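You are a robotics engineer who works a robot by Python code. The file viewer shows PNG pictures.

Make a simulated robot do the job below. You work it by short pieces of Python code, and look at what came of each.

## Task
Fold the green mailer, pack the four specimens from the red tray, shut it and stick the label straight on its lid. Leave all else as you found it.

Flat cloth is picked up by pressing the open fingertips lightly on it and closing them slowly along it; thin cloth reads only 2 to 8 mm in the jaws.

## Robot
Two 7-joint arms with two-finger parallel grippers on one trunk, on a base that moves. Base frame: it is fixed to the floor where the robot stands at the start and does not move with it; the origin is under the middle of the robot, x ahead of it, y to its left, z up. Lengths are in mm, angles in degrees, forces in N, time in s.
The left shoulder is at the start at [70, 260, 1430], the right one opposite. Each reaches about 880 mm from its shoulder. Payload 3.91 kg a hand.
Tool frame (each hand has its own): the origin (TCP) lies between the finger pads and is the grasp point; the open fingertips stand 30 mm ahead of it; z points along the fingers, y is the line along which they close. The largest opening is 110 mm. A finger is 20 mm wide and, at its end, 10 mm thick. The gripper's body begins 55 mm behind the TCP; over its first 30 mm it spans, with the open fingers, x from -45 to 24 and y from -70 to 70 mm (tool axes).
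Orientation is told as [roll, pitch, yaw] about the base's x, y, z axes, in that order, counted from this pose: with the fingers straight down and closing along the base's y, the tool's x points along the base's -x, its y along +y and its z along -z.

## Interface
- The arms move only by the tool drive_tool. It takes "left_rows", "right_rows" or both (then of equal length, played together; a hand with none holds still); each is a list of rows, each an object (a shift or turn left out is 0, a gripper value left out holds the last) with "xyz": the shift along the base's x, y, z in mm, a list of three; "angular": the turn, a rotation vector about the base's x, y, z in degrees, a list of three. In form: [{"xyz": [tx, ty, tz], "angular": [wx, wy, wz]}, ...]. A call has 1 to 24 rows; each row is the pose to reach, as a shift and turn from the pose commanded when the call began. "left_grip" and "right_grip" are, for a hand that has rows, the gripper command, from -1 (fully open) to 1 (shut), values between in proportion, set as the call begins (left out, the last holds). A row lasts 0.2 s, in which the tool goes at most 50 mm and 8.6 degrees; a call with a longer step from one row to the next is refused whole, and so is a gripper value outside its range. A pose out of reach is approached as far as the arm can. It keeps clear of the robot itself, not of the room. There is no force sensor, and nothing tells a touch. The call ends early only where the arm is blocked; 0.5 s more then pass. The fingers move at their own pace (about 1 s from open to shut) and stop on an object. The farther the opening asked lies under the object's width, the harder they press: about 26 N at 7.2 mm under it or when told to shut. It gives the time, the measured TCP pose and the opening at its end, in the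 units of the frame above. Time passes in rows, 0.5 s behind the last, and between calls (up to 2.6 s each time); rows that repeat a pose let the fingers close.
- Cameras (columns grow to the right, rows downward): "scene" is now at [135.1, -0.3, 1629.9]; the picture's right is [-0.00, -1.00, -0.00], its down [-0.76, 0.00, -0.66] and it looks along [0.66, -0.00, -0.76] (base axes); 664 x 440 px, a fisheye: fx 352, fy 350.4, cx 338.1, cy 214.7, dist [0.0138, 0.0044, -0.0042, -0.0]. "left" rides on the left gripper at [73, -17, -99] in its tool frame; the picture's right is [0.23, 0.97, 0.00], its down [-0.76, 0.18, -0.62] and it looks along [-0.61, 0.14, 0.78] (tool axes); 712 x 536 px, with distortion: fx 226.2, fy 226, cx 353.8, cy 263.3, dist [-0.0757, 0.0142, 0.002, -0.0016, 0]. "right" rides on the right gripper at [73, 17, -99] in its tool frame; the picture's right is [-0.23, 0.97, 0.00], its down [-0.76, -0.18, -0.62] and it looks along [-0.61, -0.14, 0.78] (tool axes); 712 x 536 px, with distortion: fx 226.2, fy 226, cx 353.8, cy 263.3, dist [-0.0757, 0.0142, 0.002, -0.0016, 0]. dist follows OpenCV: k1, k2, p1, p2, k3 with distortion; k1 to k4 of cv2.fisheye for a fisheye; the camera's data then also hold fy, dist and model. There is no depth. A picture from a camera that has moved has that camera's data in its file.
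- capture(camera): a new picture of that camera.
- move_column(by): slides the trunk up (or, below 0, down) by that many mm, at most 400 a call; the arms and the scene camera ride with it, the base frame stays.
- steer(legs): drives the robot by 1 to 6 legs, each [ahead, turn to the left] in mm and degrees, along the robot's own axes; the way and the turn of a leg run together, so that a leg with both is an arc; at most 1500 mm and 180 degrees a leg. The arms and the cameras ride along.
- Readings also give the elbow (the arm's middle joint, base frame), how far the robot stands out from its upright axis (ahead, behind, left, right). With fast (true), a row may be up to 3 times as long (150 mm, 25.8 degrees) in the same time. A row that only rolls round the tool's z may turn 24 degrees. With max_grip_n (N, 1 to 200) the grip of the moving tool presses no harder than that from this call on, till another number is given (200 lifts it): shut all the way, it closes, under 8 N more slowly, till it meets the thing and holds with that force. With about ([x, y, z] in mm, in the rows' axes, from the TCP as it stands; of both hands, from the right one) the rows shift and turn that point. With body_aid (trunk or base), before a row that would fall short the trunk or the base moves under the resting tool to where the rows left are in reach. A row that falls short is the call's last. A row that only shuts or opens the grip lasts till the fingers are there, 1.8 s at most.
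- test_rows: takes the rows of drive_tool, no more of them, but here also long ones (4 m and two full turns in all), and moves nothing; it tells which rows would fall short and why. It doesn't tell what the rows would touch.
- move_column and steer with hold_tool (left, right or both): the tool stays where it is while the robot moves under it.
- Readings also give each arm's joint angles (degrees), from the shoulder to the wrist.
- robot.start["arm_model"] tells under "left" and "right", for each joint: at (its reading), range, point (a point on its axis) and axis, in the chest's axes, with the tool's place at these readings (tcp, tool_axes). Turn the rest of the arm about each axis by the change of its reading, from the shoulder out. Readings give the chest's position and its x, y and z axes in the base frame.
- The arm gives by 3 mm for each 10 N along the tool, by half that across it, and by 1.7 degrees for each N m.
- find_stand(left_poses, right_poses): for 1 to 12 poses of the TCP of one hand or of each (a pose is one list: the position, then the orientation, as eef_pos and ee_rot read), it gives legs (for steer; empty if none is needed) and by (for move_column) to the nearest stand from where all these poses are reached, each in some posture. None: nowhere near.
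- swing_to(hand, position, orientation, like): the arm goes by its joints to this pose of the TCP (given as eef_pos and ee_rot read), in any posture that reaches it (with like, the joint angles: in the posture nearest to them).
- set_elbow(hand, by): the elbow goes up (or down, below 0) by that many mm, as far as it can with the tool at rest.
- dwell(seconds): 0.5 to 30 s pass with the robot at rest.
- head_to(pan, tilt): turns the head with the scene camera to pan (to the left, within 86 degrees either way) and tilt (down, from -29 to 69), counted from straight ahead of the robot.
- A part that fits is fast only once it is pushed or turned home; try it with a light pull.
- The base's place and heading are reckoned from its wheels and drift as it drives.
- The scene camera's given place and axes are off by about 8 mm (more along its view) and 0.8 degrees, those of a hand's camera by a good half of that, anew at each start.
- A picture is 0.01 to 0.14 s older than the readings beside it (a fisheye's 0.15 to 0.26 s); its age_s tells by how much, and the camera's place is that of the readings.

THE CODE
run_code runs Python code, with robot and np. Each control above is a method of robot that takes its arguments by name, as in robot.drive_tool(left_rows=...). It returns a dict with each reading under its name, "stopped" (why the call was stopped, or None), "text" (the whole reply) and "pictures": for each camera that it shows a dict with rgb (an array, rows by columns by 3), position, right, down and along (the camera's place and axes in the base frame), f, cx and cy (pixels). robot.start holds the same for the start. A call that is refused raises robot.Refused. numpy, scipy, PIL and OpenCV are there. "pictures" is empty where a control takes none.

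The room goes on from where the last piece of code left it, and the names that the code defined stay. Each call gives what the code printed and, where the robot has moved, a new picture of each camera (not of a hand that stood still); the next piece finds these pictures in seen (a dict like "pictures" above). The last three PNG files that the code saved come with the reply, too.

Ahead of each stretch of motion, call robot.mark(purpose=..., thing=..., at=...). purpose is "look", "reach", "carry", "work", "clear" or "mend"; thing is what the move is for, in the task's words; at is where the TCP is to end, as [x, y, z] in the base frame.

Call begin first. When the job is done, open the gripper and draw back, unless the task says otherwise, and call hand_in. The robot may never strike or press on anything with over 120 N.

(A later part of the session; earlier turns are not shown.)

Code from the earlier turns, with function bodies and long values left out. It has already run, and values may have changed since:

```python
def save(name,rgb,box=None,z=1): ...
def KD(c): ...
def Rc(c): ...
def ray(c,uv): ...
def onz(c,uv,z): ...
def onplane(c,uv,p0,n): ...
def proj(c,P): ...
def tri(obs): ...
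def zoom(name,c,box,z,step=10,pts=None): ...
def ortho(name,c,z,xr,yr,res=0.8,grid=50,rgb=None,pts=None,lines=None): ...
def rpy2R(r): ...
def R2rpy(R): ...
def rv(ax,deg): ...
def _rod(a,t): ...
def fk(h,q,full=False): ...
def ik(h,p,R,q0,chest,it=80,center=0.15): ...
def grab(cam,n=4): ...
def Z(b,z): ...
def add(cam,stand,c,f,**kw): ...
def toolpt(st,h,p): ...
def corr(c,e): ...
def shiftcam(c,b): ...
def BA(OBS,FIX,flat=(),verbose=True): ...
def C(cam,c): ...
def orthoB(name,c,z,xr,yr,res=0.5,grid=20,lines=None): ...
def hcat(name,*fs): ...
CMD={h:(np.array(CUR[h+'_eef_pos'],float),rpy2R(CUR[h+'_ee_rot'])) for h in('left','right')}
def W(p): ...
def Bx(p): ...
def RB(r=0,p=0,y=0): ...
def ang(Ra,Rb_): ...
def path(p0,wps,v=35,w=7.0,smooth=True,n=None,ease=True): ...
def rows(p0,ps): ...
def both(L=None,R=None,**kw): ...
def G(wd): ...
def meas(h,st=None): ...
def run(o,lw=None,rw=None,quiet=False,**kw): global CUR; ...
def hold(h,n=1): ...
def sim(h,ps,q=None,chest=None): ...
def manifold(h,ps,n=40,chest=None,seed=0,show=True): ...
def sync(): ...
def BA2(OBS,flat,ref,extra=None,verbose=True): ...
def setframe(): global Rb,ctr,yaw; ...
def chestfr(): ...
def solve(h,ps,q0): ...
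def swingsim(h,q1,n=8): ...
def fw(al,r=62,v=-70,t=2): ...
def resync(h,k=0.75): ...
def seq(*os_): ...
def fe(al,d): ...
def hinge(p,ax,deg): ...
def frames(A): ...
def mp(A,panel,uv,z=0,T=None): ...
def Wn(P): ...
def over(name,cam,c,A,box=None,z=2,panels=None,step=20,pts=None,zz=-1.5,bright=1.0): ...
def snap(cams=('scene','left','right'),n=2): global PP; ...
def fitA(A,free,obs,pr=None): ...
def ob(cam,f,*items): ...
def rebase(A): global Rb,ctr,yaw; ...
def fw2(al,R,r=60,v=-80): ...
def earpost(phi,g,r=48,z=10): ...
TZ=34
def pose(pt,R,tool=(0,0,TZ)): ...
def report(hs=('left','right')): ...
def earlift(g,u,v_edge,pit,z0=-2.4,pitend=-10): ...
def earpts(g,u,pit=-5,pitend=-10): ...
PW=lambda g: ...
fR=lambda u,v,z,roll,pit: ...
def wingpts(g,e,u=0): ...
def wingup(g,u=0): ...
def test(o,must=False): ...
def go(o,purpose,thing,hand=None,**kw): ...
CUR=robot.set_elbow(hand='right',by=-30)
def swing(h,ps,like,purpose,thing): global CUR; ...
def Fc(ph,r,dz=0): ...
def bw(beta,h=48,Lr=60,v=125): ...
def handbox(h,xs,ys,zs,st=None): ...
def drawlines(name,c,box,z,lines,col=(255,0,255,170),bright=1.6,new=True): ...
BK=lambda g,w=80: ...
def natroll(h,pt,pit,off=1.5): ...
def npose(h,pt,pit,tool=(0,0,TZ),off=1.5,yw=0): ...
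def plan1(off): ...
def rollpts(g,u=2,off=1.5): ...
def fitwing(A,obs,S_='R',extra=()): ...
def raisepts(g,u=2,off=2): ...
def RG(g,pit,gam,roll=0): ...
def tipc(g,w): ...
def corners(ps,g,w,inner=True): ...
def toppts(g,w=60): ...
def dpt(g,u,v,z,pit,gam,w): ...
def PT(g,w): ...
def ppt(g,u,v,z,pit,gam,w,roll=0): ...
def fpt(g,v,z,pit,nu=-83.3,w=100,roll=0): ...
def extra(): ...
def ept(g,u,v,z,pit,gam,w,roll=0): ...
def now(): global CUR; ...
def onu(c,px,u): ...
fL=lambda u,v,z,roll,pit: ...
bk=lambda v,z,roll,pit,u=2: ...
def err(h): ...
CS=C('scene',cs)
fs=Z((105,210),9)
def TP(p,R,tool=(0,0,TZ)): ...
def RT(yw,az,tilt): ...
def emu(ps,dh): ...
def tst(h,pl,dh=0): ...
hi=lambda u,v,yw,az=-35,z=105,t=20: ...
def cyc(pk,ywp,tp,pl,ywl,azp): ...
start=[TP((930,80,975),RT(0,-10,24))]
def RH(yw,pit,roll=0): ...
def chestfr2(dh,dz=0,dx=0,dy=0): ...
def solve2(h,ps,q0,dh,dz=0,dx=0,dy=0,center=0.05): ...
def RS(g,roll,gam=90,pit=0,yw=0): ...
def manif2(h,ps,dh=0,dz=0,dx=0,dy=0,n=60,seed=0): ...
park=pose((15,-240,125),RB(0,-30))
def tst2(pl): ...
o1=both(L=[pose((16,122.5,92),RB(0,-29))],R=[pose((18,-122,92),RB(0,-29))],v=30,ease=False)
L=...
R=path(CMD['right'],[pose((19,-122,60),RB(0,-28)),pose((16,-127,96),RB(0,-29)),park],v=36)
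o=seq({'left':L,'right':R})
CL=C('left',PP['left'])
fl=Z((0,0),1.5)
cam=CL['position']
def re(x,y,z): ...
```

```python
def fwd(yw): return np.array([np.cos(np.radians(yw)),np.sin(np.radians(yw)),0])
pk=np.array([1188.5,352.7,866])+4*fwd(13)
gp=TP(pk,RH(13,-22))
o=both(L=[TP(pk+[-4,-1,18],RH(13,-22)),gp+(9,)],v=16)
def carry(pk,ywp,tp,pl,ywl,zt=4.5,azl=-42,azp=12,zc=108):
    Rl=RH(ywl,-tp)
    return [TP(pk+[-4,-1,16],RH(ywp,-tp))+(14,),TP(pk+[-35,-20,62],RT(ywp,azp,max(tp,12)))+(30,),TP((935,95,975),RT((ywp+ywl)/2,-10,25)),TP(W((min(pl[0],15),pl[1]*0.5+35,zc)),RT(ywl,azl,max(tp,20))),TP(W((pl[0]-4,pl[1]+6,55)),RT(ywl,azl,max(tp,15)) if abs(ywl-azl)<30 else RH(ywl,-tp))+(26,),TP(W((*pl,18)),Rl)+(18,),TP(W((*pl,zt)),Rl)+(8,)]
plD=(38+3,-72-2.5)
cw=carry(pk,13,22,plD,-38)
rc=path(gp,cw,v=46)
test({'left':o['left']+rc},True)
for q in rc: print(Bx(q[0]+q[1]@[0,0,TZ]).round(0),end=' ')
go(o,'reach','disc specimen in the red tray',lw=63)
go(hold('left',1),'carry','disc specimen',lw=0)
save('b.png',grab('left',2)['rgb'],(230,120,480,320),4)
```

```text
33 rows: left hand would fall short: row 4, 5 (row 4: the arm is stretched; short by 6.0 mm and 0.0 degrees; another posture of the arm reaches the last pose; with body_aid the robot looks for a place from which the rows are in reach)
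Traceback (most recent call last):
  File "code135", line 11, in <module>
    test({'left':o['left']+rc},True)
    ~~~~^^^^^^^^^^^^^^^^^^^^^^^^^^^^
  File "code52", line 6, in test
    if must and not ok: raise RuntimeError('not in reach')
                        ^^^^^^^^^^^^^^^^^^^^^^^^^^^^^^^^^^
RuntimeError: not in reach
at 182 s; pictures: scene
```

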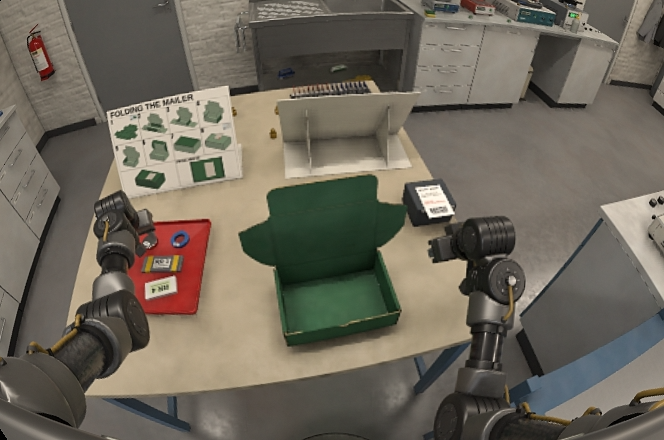

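```python
pk=np.array([1188.5,352.7,866.3])+4*fwd(13)
gp=TP(pk,RH(13,-25.5))
o=both(L=[TP(pk+[-4,-1,18],RH(13,-25.5)),gp+(9,)],v=16)
cw=carry(pk,13,25.5,plD,-38,zt=5)
cw[-3:]=[TP(W((plD[0]-4,plD[1]+6,55)),RH(-38,-23.5))+(26,),TP(W((*plD,18)),RH(-38,-23))+(18,),TP(W((*plD,5)),RH(-38,-23))+(8,)]
rc=path(gp,cw,v=46)
test({'left':o['left']+rc},True)
for q in rc: print(Bx(q[0]+q[1]@[0,0,TZ]).round(0),end=' ')
go(o,'reach','disc specimen in the red tray',lw=63)
go(hold('left',1),'carry','disc specimen',lw=0)
save('b.png',grab('left',2)['rgb'],(230,120,480,320),4)
```

```text
33 rows: every row is in reach
[289. 489.  12.] [285. 488.  26.] [273. 482.  48.] [256. 472.  68.] [234. 458.  78.] [203. 438.  87.] [167. 414.  95.] [129. 386. 102.] [ 92. 355. 108.] [ 59. 322. 112.] [ 35. 287. 115.] [ 22. 253. 116.] [ 19. 216. 116.] [ 17. 172. 116.] [ 16. 126. 115.] [ 15.  80. 113.] [ 15.  38. 111.] [ 15.   5. 109.] [ 17. -19. 103.] [ 24. -40.  91.] [ 31. -57.  75.] [ 36. -67.  58.] [ 39. -72.  42.] [ 41. -74.  26.] [ 41. -74.  15.] [ 41. -74.   7.] [ 41. -74.   5.] 6 rows: every row is in reach
left tip(box) [291.8 488.9   5.5] rpy [  0.  -25.8  10.2] err [ 1.8  0.2 -2.2] 0.3 w 62.6 q [48, 18, 21, 18, 2, -42, -6]
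1 rows: every row is in reach
left tip(box) [291.7 489.    5.5] rpy [  0.  -25.7  10.3] err [ 1.8  0.3 -2.2] 0.2 w 49.3 q [47, 18, 21, 19, 2, -43, -6]
at 185 s; pictures: scene, left, b.png
```

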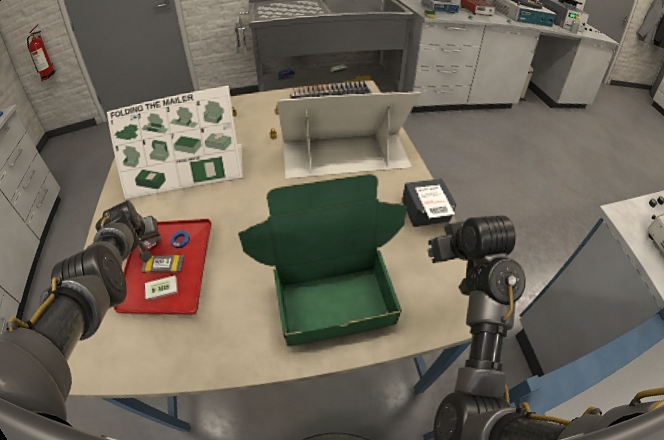

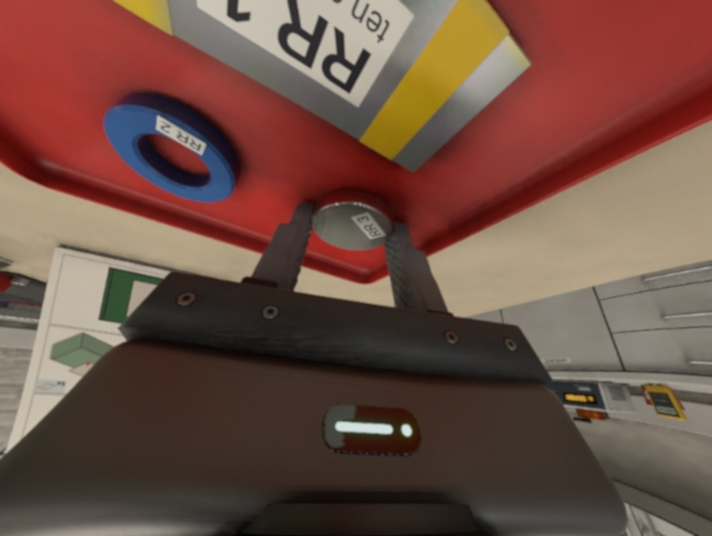

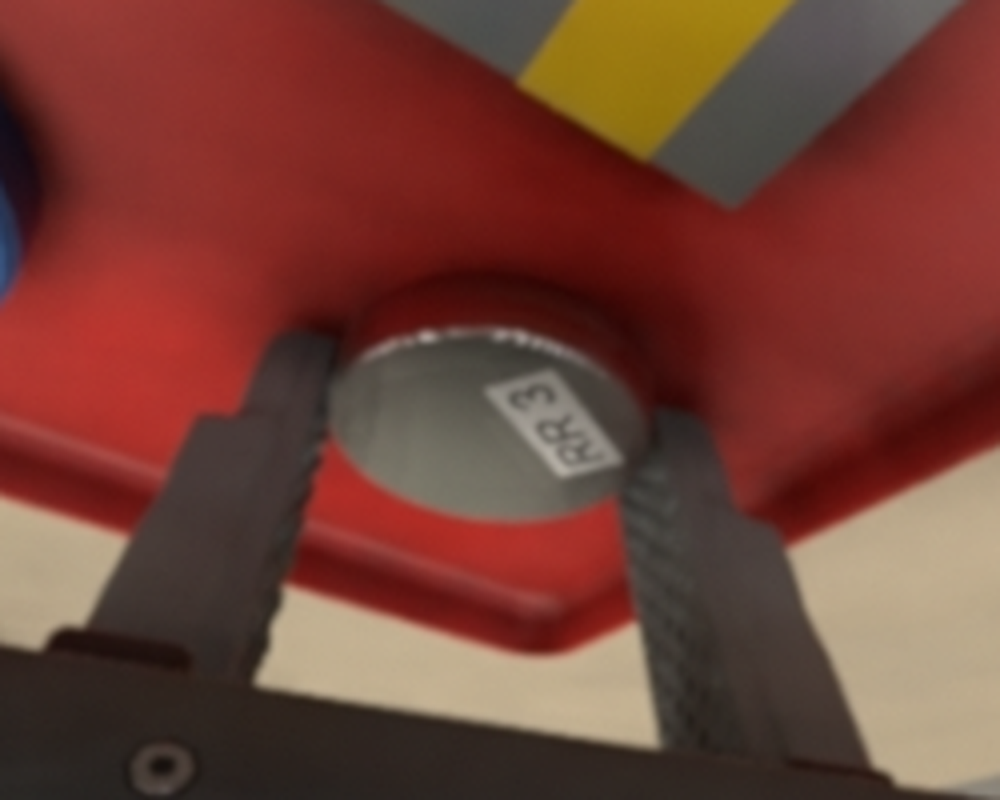

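```python
c2=grab('left',3);CL2=C('left',c2)
for a_,b_ in [((596,241),(411.5,171)),((690,143),(530,67)),((575,228),(395,159)),((388,108),(173,38))]:
    print(tri([(CL,np.array(fl(*a_))),(CL2,np.array(b_,float))]))
ortho('a.png',CL2,870,(1060,1280),(200,420),res=0.22,grid=25)
cw[-1]=TP(W((*plD,6.5)),RH(-38,-23))+(8,)
go({'left':path(CMD['left'],cw,v=46)},'carry','disc specimen')
save('b.png',grab('left',2)['rgb'],None,1.4)
```

```text
(array([1137.6,  360.1,  865.5]), [array([-0.5,  0.2]), array([ 0.7, -0.3])])
(array([1085.2,  362.5,  870.4]), [array([-0. ,  0.8]), array([ 0.3, -1.6])])
(array([1133.2,  346.9,  870.8]), [array([ 0.8, -0.3]), array([-1.3,  0.4])])
(array([1125.1,  267.3,  873.7]), [array([-0. ,  1.2]), array([-0.4, -2.3])])
27 rows: every row is in reach
left tip(box) [ 16.9   9.7 108.6] rpy [ -1.9 -25.2 -38.5] err [-24.7  85.4 101.5] 3.2 w 49.3 q [13, -8, -23, 99, -11, -89, 8]
!! time: 189.7
left_eef_pos: [931.7, -128.6, 998.0]
left_ee_rot: [-1.9, -25.2, -35.7]
left_width: 49.3
left_joint angles: [12.9, -8.3, -22.7, 98.9, -10.9, -88.8, 8.3]
left_elbow: [629.5, 94.9, 1072.1]
left hand out of reach, approached as far as the arm can: row 5 (row 5: the arm would meet the robot's body; short by 23.0 mm and 2.0 degrees)
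right_eef_pos: [937.3, -388.4, 1015.3]
right_ee_rot: [0.0,
at 190 s; pictures: scene, left, a.png, b.png
```

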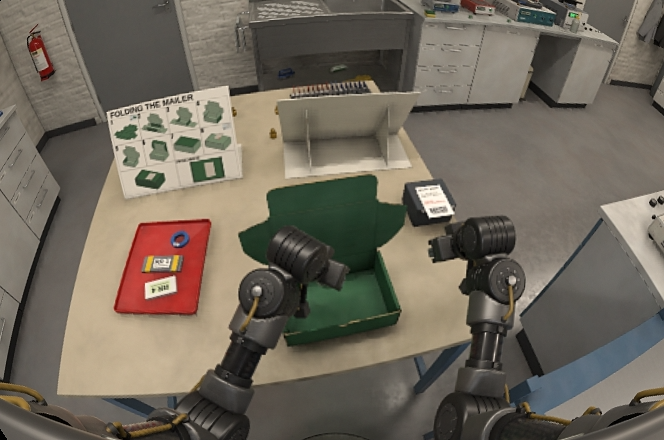

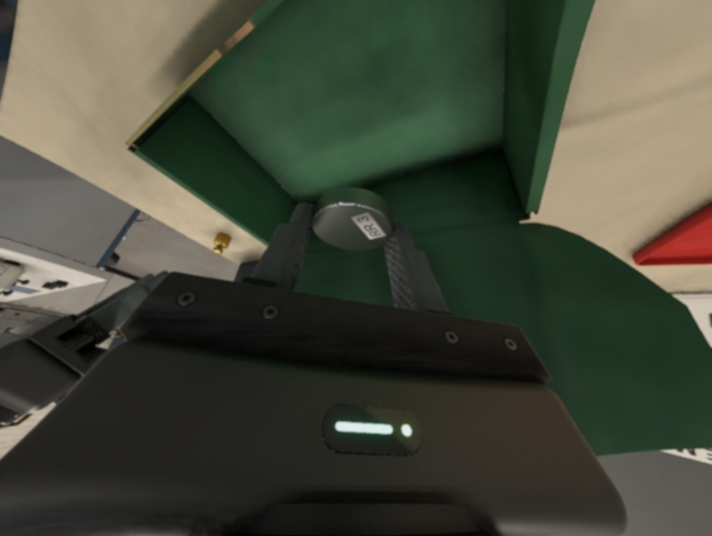

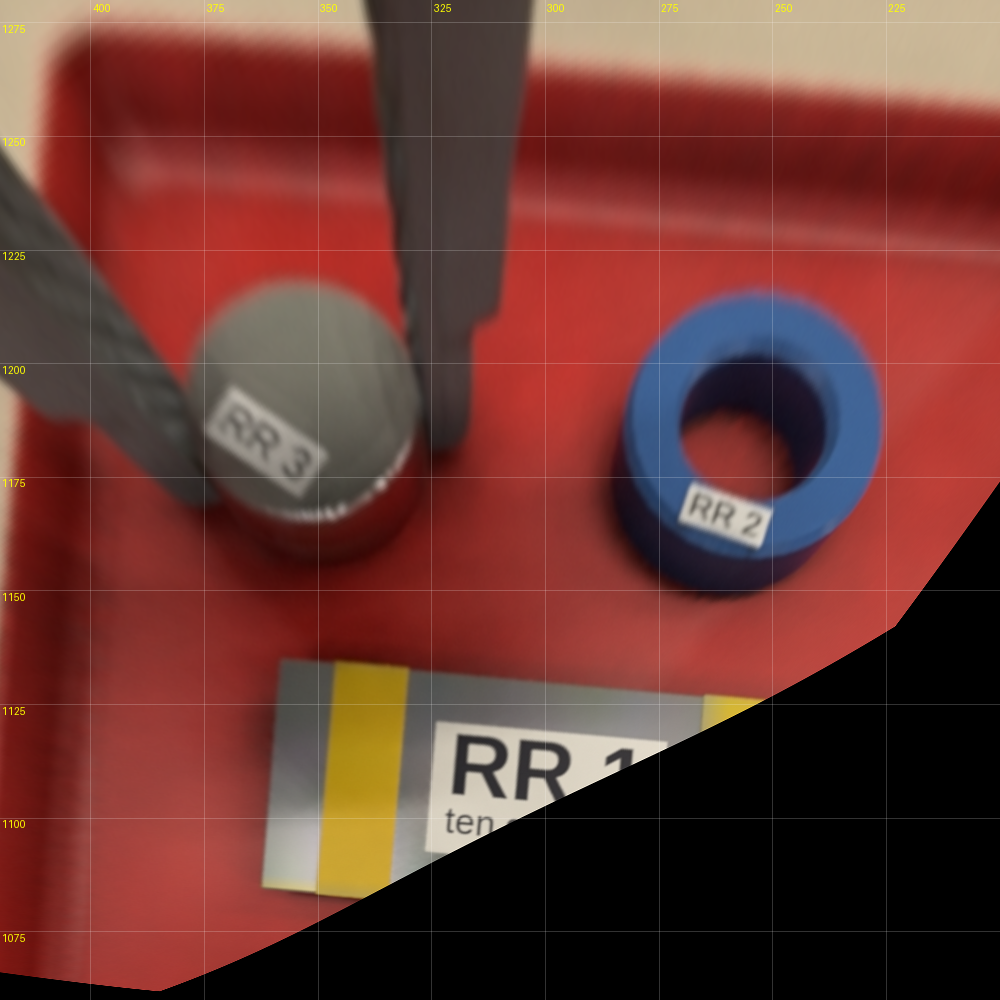

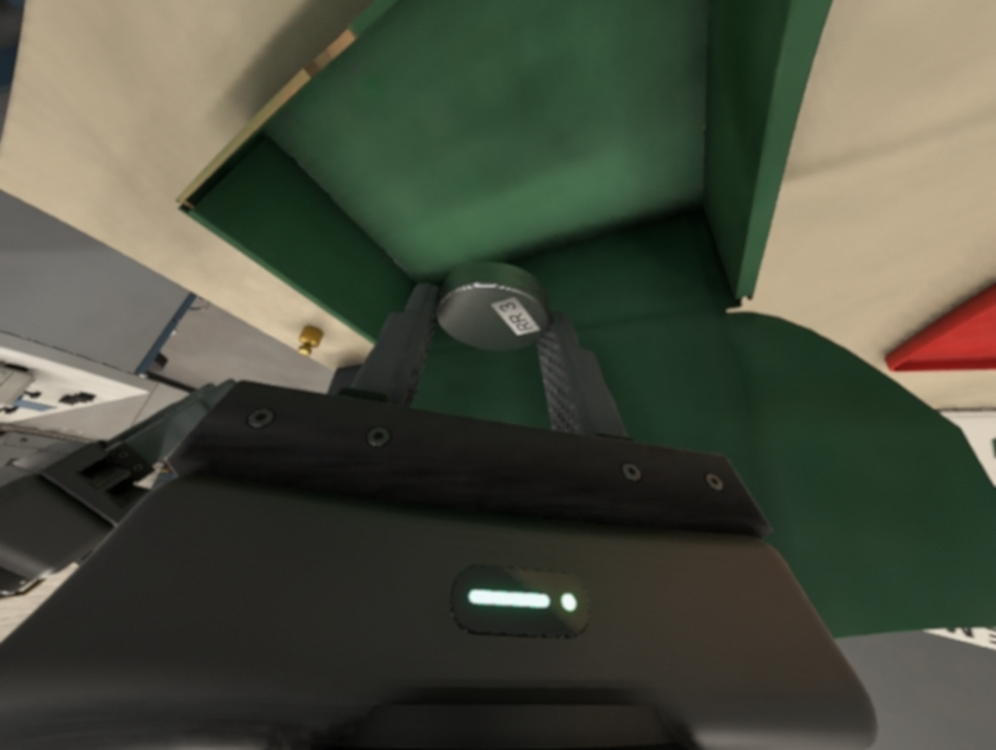

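```python
def run(o,lw=None,rw=None,quiet=False,**kw):
    global CUR
    N=len(list(o.values())[0]);k=int(np.ceil(N/24));m=int(np.ceil(N/k))
    for i in range(0,N,m):
        a={h+'_rows':rows(CMD[h],ps[i:i+m]) for h,ps in o.items()}
        if lw is not None:a['left_grip']=G(lw)
        if rw is not None:a['right_grip']=G(rw)
        CUR=robot.drive_tool(**a,**kw)
        if CUR['stopped'] or 'out of reach' in CUR['text']:
            print('STOPPED',CUR['stopped'],[l for l in CUR['text'].split('\n') if 'reach' in l or 'block' in l])
            for h in o:CMD[h]=meas(h)
            report(o.keys());raise RuntimeError('stopped')
        for h,ps in o.items():CMD[h]=ps[i:i+m][-1]
    if not quiet:report(o.keys())
    return CUR
def elbow(h,by):
    global CUR
    CUR=robot.set_elbow(hand=h,by=by);print('elbow',CUR['stopped'],CUR[h+'_elbow']);report([h])
CMD['left']=meas('left')
manif2('left',TP(W((*plD,6.5)),RH(-38,-23)),n=30)
robot.mark(purpose='carry',thing='disc specimen',at=[round(float(x),1) for x in cw[-1][0]])
elbow('left',35)
o=both(L=[TP(W((22,-35,88)),RH(-38,-24))]+cw[-3:],v=30)
test(o)
```

```text
[23, -14, -31, 63, 6, -67, 0] mg 9 elbow [ 675.   43. 1105.]
     [31, -6, -44, 61, -23, -64, 40] mg 17 elbow [ 729.   81. 1120.]
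     [45, -2, -69, 57, -42, -49, 79] mg 21 elbow [ 797.   91. 1171.]
     [61, -4, -102, 57, -43, -30, 112] mg 19 elbow [ 842.   68. 1240.]
elbow None [629.5, 94.9, 1072.1]
left tip(box) [ 17.2   9.3 108.1] rpy [ -1.9 -25.2 -38.5] err [ 0.3 -0.4 -0.5] 0.0 w 49.3 q [13, -8, -23, 99, -11, -89, 8]
9 rows: every row is in reach
at 191 s; pictures: scene
```

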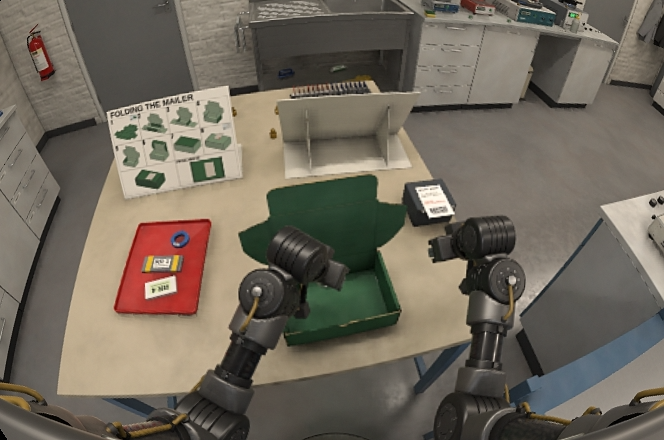

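```python
print([l for l in CUR['text'].split('\n') if 'elbow' in l])
go(o,'carry','disc specimen')
save('b.png',(255*(grab('left',2)['rgb']/255.)**(1/1.5)),None,1.4)
```

```text
['left_elbow: [629.5, 94.9, 1072.1]', 'right_elbow: [570.0, -299.8, 1074.6]']
9 rows: every row is in reach
left tip(box) [ 38.8 -78.    6.6] rpy [  0.1 -23.8 -40.7] err [-2.6 -3.3 -0.1] 0.8 w 49.3 q [26, -10, -39, 63, -9, -65, 22]
at 193 s; pictures: scene, left, b.png
```

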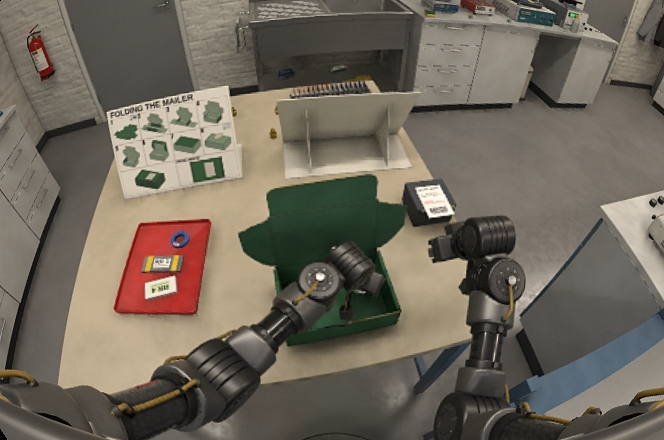

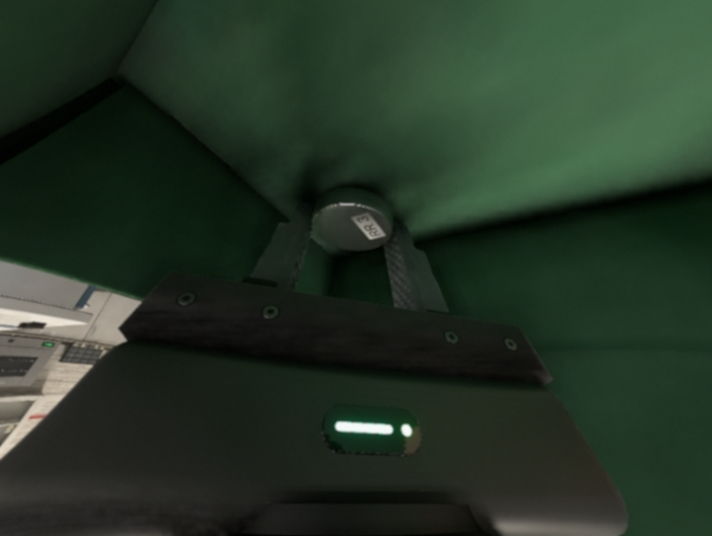

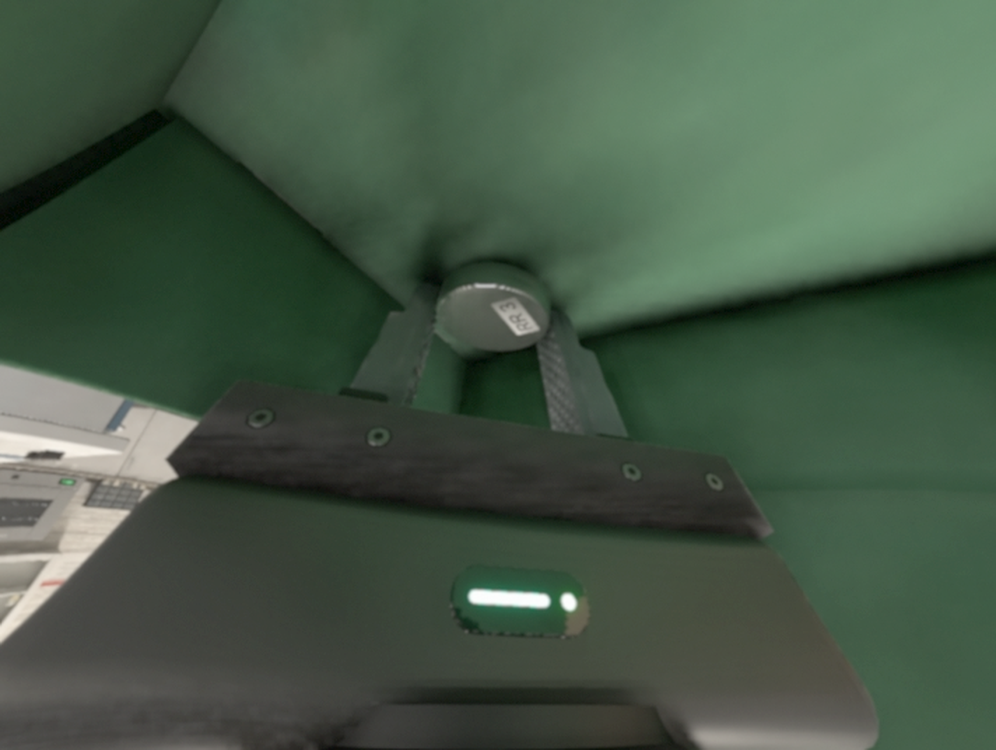

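```python
go(hold('left',1),'clear','disc specimen',lw=60)
pk=np.array([1184.2,255.2,865.8])+4*fwd(5)
gp=TP(pk,RH(5,-21))
wps=[TP(W((38,-70,25)),RH(-38,-23))+(20,),TP(W((28,-35,72)),RH(-36,-24))+(36,),TP(W((18,25,102)),RH(-30,-26)),TP(W((15,125,112)),RH(-18,-27)),TP((990,130,960),RH(-4,-26)),TP((1150,245,918),RH(4,-22)),TP(pk+[-4,-1,18],RH(5,-21))+(22,),gp+(9,)]
R=path(CMD['left'],wps,v=46)
test({'left':R},True)
go({'left':R[:8]},'clear','disc specimen')
go({'left':R[8:]},'reach','ring specimen in the red tray',lw=72)
save('b.png',grab('left',2)['rgb'],(230,120,480,320),4)
```

```text
1 rows: every row is in reach
left tip(box) [ 38.1 -77.5   4.2] rpy [  0.1 -23.4 -40.7] err [-3.2 -2.9 -2.4] 0.4 w 60.2 q [26, -10, -39, 62, -10, -66, 22]
21 rows: every row is in reach
8 rows: every row is in reach
left tip(box) [ 15.7 153.9 110.7] rpy [  0.2 -27.1 -17.9] err [-4.2 -2.5 -0.7] 0.4 w 60.2 q [5, 6, -20, 115, -8, -92, 24]
13 rows: every row is in reach
left tip(box) [278.9 389.1   3.7] rpy [ -0.1 -21.4   2. ] err [-2.2 -1.8 -3.4] 0.5 w 72.2 q [42, 12, 11, 33, -3, -55, 1]
at 198 s; pictures: scene, left, b.png
```

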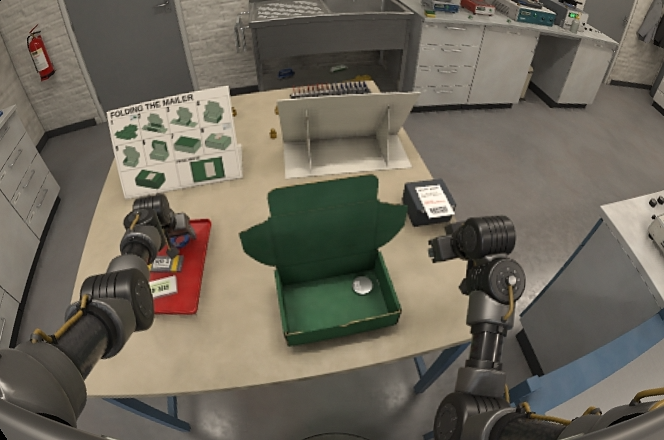

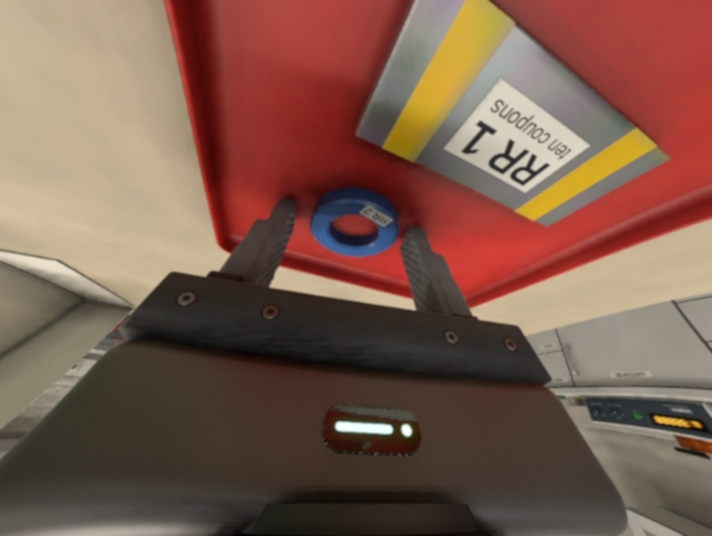

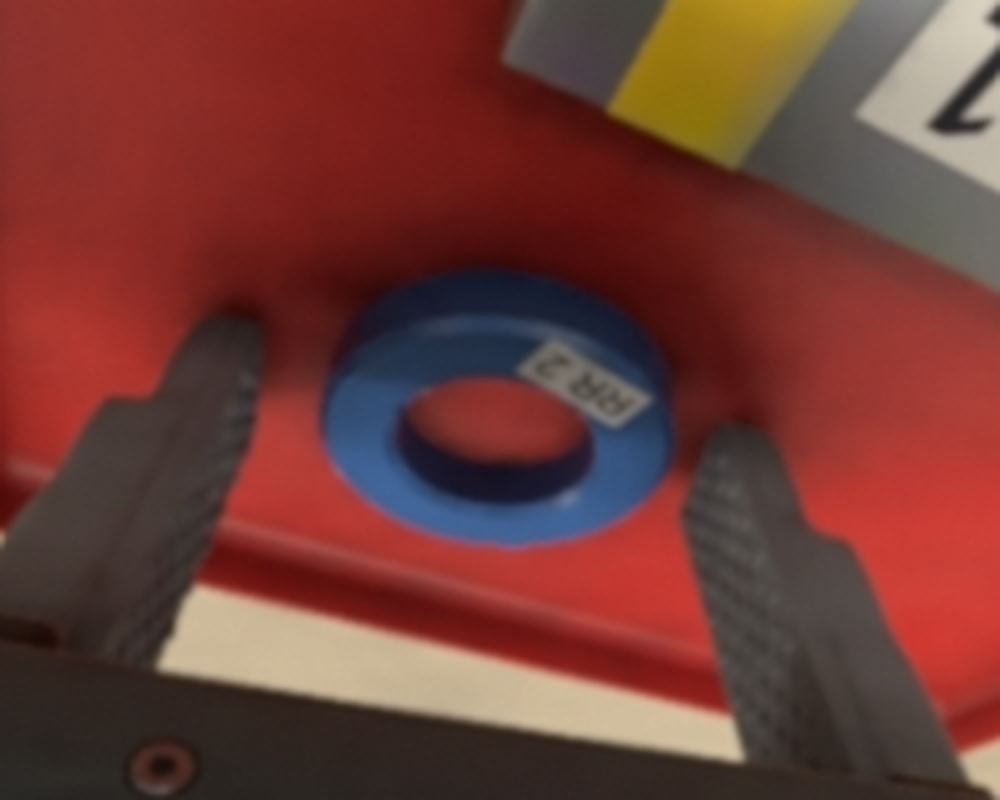

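```python
go(hold('left',1),'carry','ring specimen',lw=0)
save('a.png',grab('left',2)['rgb'],None,1.4);PR=grab('left',3)
plR=(-16,-64)
wps=[TP(pk+[-4,-1,16],RH(5,-21))+(14,),TP(pk+[-40,-15,62],RH(3,-22))+(30,),TP((985,125,965),RH(-5,-26)),TP(W((15,120,110)),RH(-20,-26)),TP(W((10,35,96)),RH(-33,-24)),TP(W((-2,-25,60)),RH(-41,-22))+(34,),TP(W((-13,-58,22)),RH(-42,-21))+(22,),TP(W((*plR,6.5)),RH(-42,-21))+(8,)]
R=path(CMD['left'],wps,v=46)
if 50<CUR['left_width']<60:
    test({'left':R},True)
    k=max(len(R)-12,1)
    go({'left':R[:k]},'carry','ring specimen');go({'left':R[k:]},'carry','ring specimen')
save('b.png',(255*(grab('left',2)['rgb']/255.)**(1/1.5)),None,1.4)
```

```text
1 rows: every row is in reach
left tip(box) [278.9 389.1   3.7] rpy [ -0.1 -21.4   2.1] err [-2.2 -1.8 -3.4] 0.4 w 55.0 q [42, 12, 11, 33, -3, -55, 1]
22 rows: every row is in reach
10 rows: every row is in reach
left tip(box) [ 47.3 223.3 105.8] rpy [ -0.1 -26.3 -12.9] err [ 1.2 -1.6 -2.5] 0.3 w 55.0 q [4, 2, -4, 114, -8, -91, 12]
12 rows: every row is in reach
left tip(box) [-16.7 -66.4   5.1] rpy [  0.3 -21.3 -44.9] err [-0.9 -2.4 -1.4] 0.4 w 55.1 q [20, -8, -41, 74, -11, -72, 21]
at 206 s; pictures: scene, left, a.png, b.png
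```

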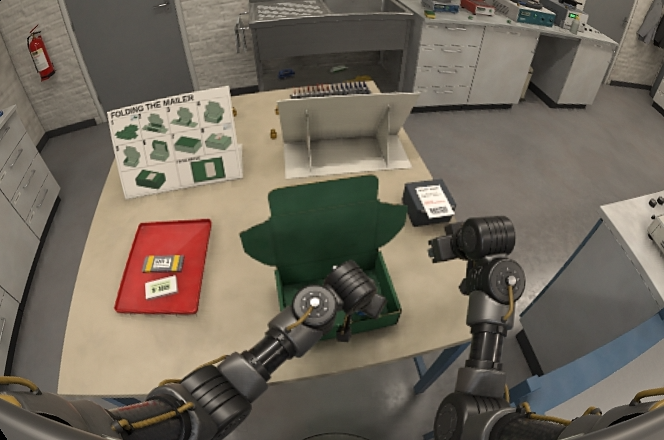

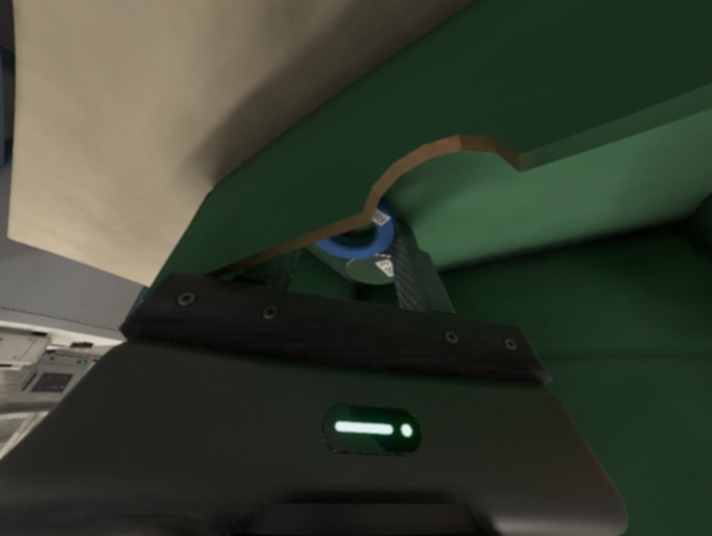

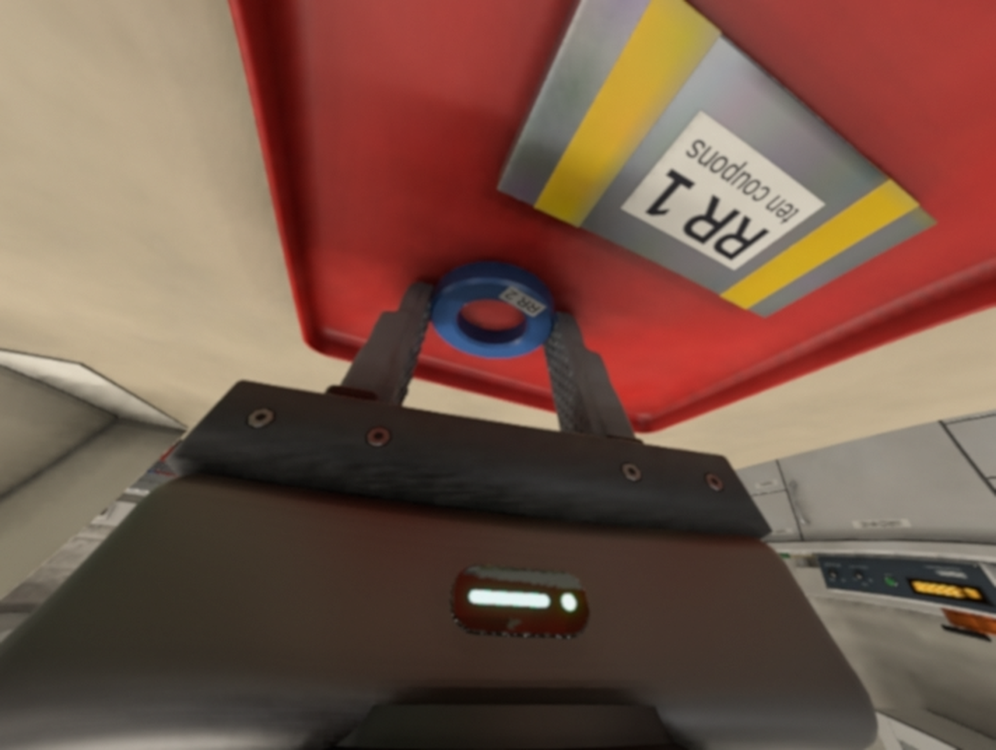

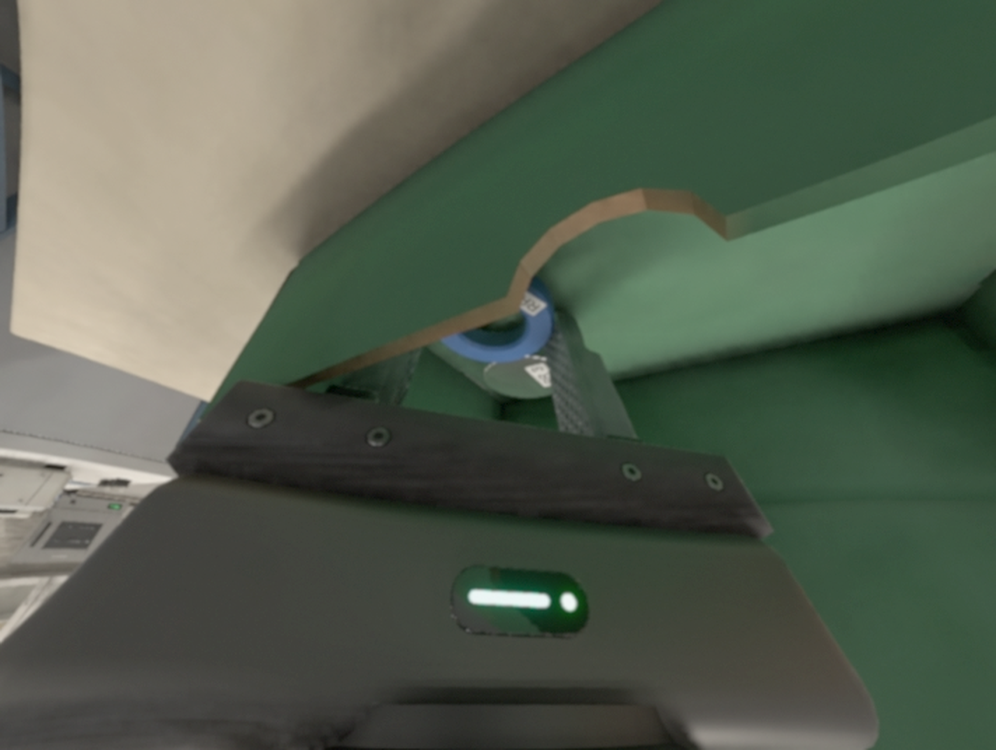

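```python
go(hold('left',1),'clear','ring specimen',lw=64)
wps=[TP(W((-13,-58,24)),RH(-42,-21))+(20,),TP(W((-2,-25,64)),RH(-41,-22))+(36,),TP(W((8,35,98)),RH(-33,-24)),TP(W((14,128,110)),RH(-18,-25)),TP((975,160,955),RH(-2,-21)),TP((1016,290,903),RH(9.4,-14))+(34,)]
R=path(CMD['left'],wps,v=46)
test({'left':R},True)
go({'left':R[:8]},'clear','ring specimen')
go({'left':R[8:]},'reach','white slab specimen in the red tray',lw=108)
snap(('left','scene'),n=4);CL=C('left',PP['left'])
ortho('a.png',CL,872,(960,1160),(200,400),res=0.2,grid=25)
```

```text
1 rows: every row is in reach
left tip(box) [-17.7 -67.9   5.1] rpy [  0.  -21.2 -44.8] err [-1.8 -3.8 -1.4] 0.2 w 64.1 q [20, -8, -40, 74, -11, -72, 21]
16 rows: every row is in reach
8 rows: every row is in reach
left tip(box) [ 16.4 173.1 107.2] rpy [  0.1 -24.1 -16.3] err [-5.4 -5.2 -1.3] 0.3 w 64.1 q [4, 3, -14, 115, -10, -94, 20]
8 rows: every row is in reach
left tip(box) [109.  431.7  41.7] rpy [ -0.2 -14.    6.7] err [-1.6 -1.8 -2.6] 0.2 w 107.9 q [14, 5, 24, 89, -4, -90, -2]
at 211 s; pictures: scene, left, a.png
```

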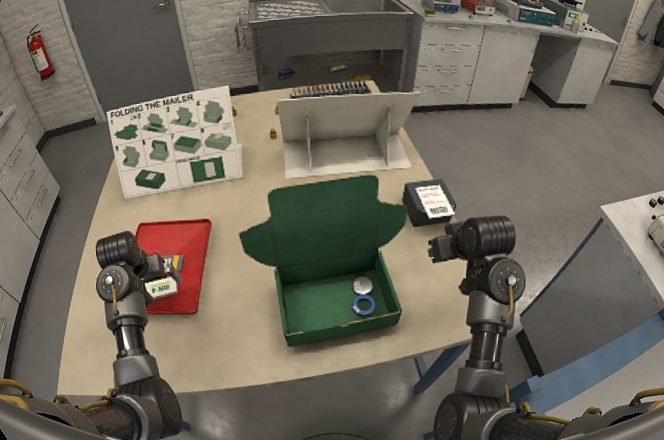

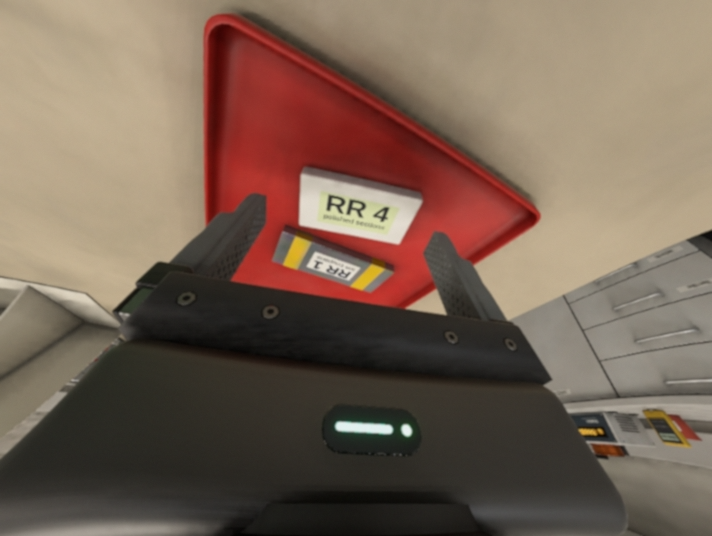

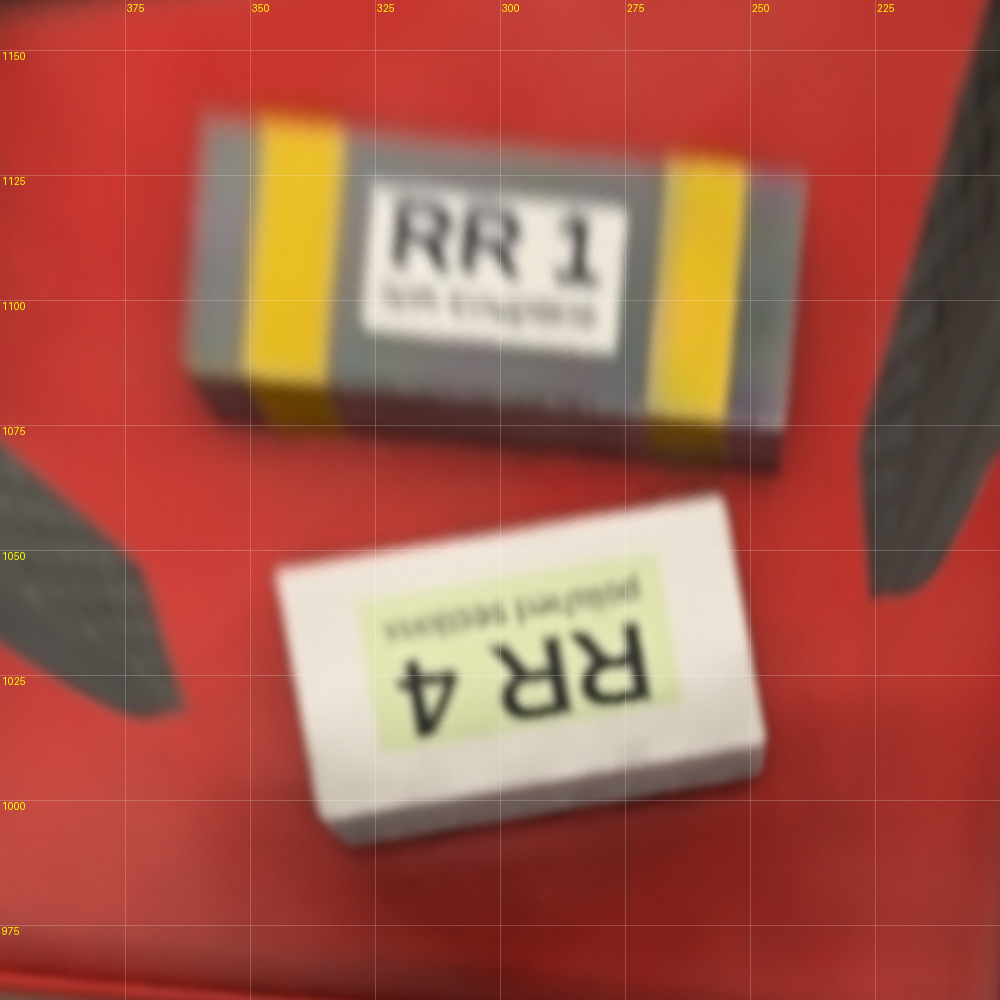

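```python
pk=np.array([1030.5,297.2,866.0]);gp=TP(pk,RH(9.6,-14))
go(both(L=[TP(pk+[-3,-1,16],RH(9.6,-14)),gp+(9,)],v=16),'reach','white slab specimen in the red tray')
go(hold('left',1),'carry','white slab specimen',lw=0)
pl4=(45,51)
wps=[TP(pk+[-3,-1,18],RH(9.6,-14))+(14,),TP(pk+[-25,-25,62],RH(7,-17))+(30,),TP((965,140,962),RH(0,-22)),TP(W((20,125,108)),RH(-6,-23)),TP(W((30,62,100)),RH(-8,-22))+(34,),TP(W((40,52,55)),RH(-5,-17))+(28,),TP(W((44.5,51,18)),RH(-4,-14))+(20,),TP(W((*pl4,6)),RH(-4,-14))+(8,)]
R=path(CMD['left'],wps,v=44)
for q in R: print(Bx(q[0]+q[1]@[0,0,TZ]).round(0),end=' ')
if 85<CUR['left_width']<95:
    go({'left':R},'carry','white slab specimen')
save('b.png',(255*(grab('left',2)['rgb']/255.)**(1/1.5)),None,1.4)
```

```text
5 rows: every row is in reach
left tip(box) [123.5 437.4   4.4] rpy [ -0.1 -14.1   6.6] err [-2.  -2.6 -2.9] 0.3 w 107.9 q [16, 6, 24, 79, -4, -82, -2]
1 rows: every row is in reach
left tip(box) [122.2 437.2   5.3] rpy [ -0.1 -14.1   6.6] err [-3.2 -2.9 -2. ] 0.3 w 88.9 q [16, 6, 24, 79, -4, -82, -2]
[125. 440.  13.] [122. 439.  27.] [111. 430.  52.] [ 97. 413.  72.] [ 83. 382.  85.] [ 68. 340.  96.] [ 55. 296. 103.] [ 44. 255. 105.] [ 34. 212. 106.] [ 25. 170. 107.] [ 20. 131. 108.] [ 22.  94. 106.] [ 29.  64. 101.] [35. 55. 82.] [40. 52. 54.] [43. 51. 32.] [45. 51. 17.] [45. 51.  8.] [45. 51.  6.] 19 rows: every row is in reach
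left tip(box) [42.1 47.5  4.8] rpy [  0.3 -14.3  -7. ] err [-3.1 -3.6 -1.3] 0.4 w 88.9 q [22, -2, -34, 75, -7, -83, 46]
at 218 s; pictures: scene, left, b.png
```

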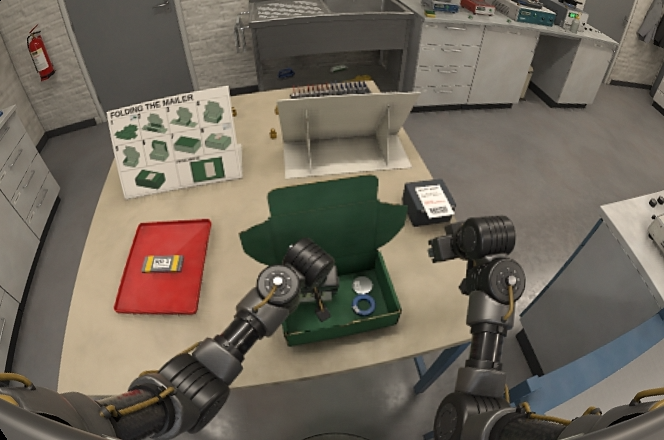

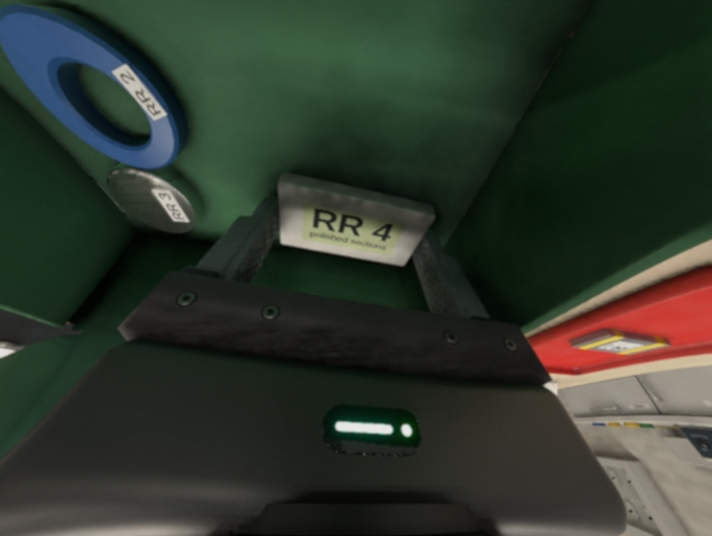

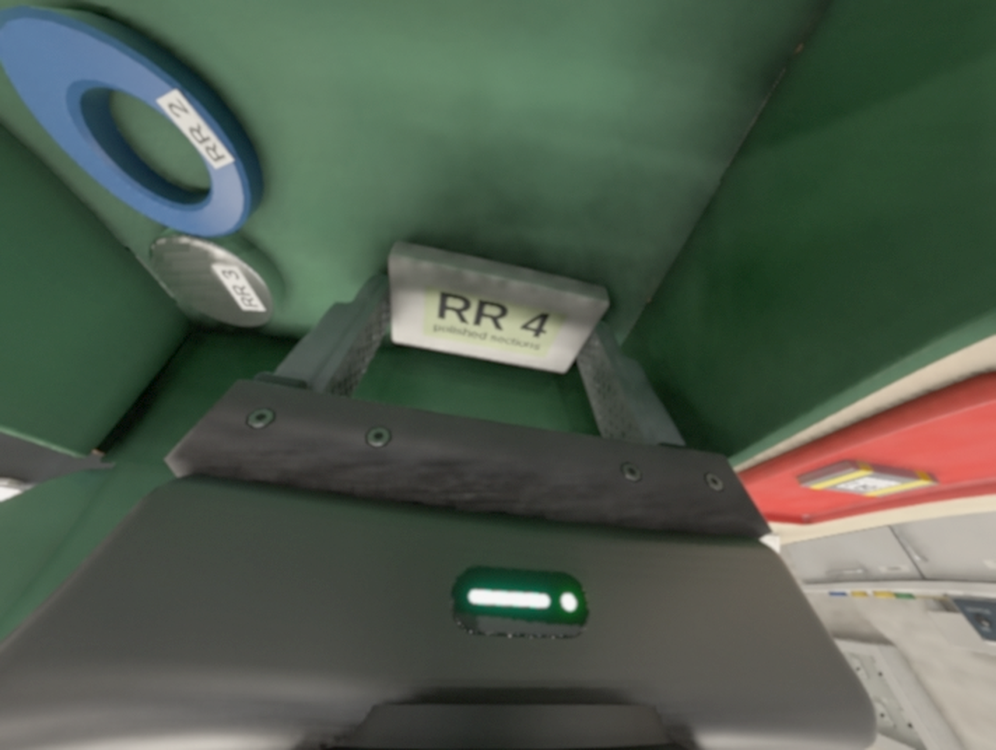

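```python
go(hold('left',1),'clear','white slab specimen',lw=98)
pk=np.array([1108.0,303.3,865.5]);gp=TP(pk,RH(-95.5,-5))
wps=[TP(W((44,51,24)),RH(-4,-14))+(20,),TP(W((38,53,62)),RH(-6,-18))+(34,),TP(W((24,68,102)),RT(-14,-12,22)),TP(W((12,140,112)),RT(-32,-15,24)),TP((985,160,955),RT(-62,-15,19)),TP((1080,285,912),RT(-90,-30,10)),TP(pk+[-2,1,18],RH(-95.5,-5))+(20,)]
R=path(CMD['left'],wps,v=44,w=8)
test({'left':R+[gp]},True)
go({'left':R[:7]},'clear','white slab specimen')
go({'left':R[7:]},'reach','coupon pack specimen in the red tray',lw=68)
snap(('left',),n=3);CL=C('left',PP['left'])
ortho('a.png',CL,872,(1020,1200),(210,390),res=0.2,grid=25)
print(meas('left')[0]+meas('left')[1]@[0,0,TZ])
```

```text
1 rows: every row is in reach
left tip(box) [42.  47.2  4.6] rpy [  0.3 -14.3  -7. ] err [-3.1 -3.9 -1.5] 0.4 w 98.1 q [22, -2, -34, 75, -7, -83, 46]
18 rows: every row is in reach
7 rows: every row is in reach
left tip(box) [ 14.7 171.8 112.3] rpy [  9.6 -21.3 -43.4] err [-3.  -3.7  1.5] 0.4 w 98.1 q [4, -2, -6, 115, -21, -96, -2]
10 rows: every row is in reach
left tip(box) [195.2 441.5  23.3] rpy [  0.1  -5.3 -98.2] err [-6.  -1.9 -1.5] 0.3 w 68.0 q [43, 19, 21, 33, -26, -80, -87]
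[1100.2  302.   882. ]
at 223 s; pictures: scene, left, a.png
```

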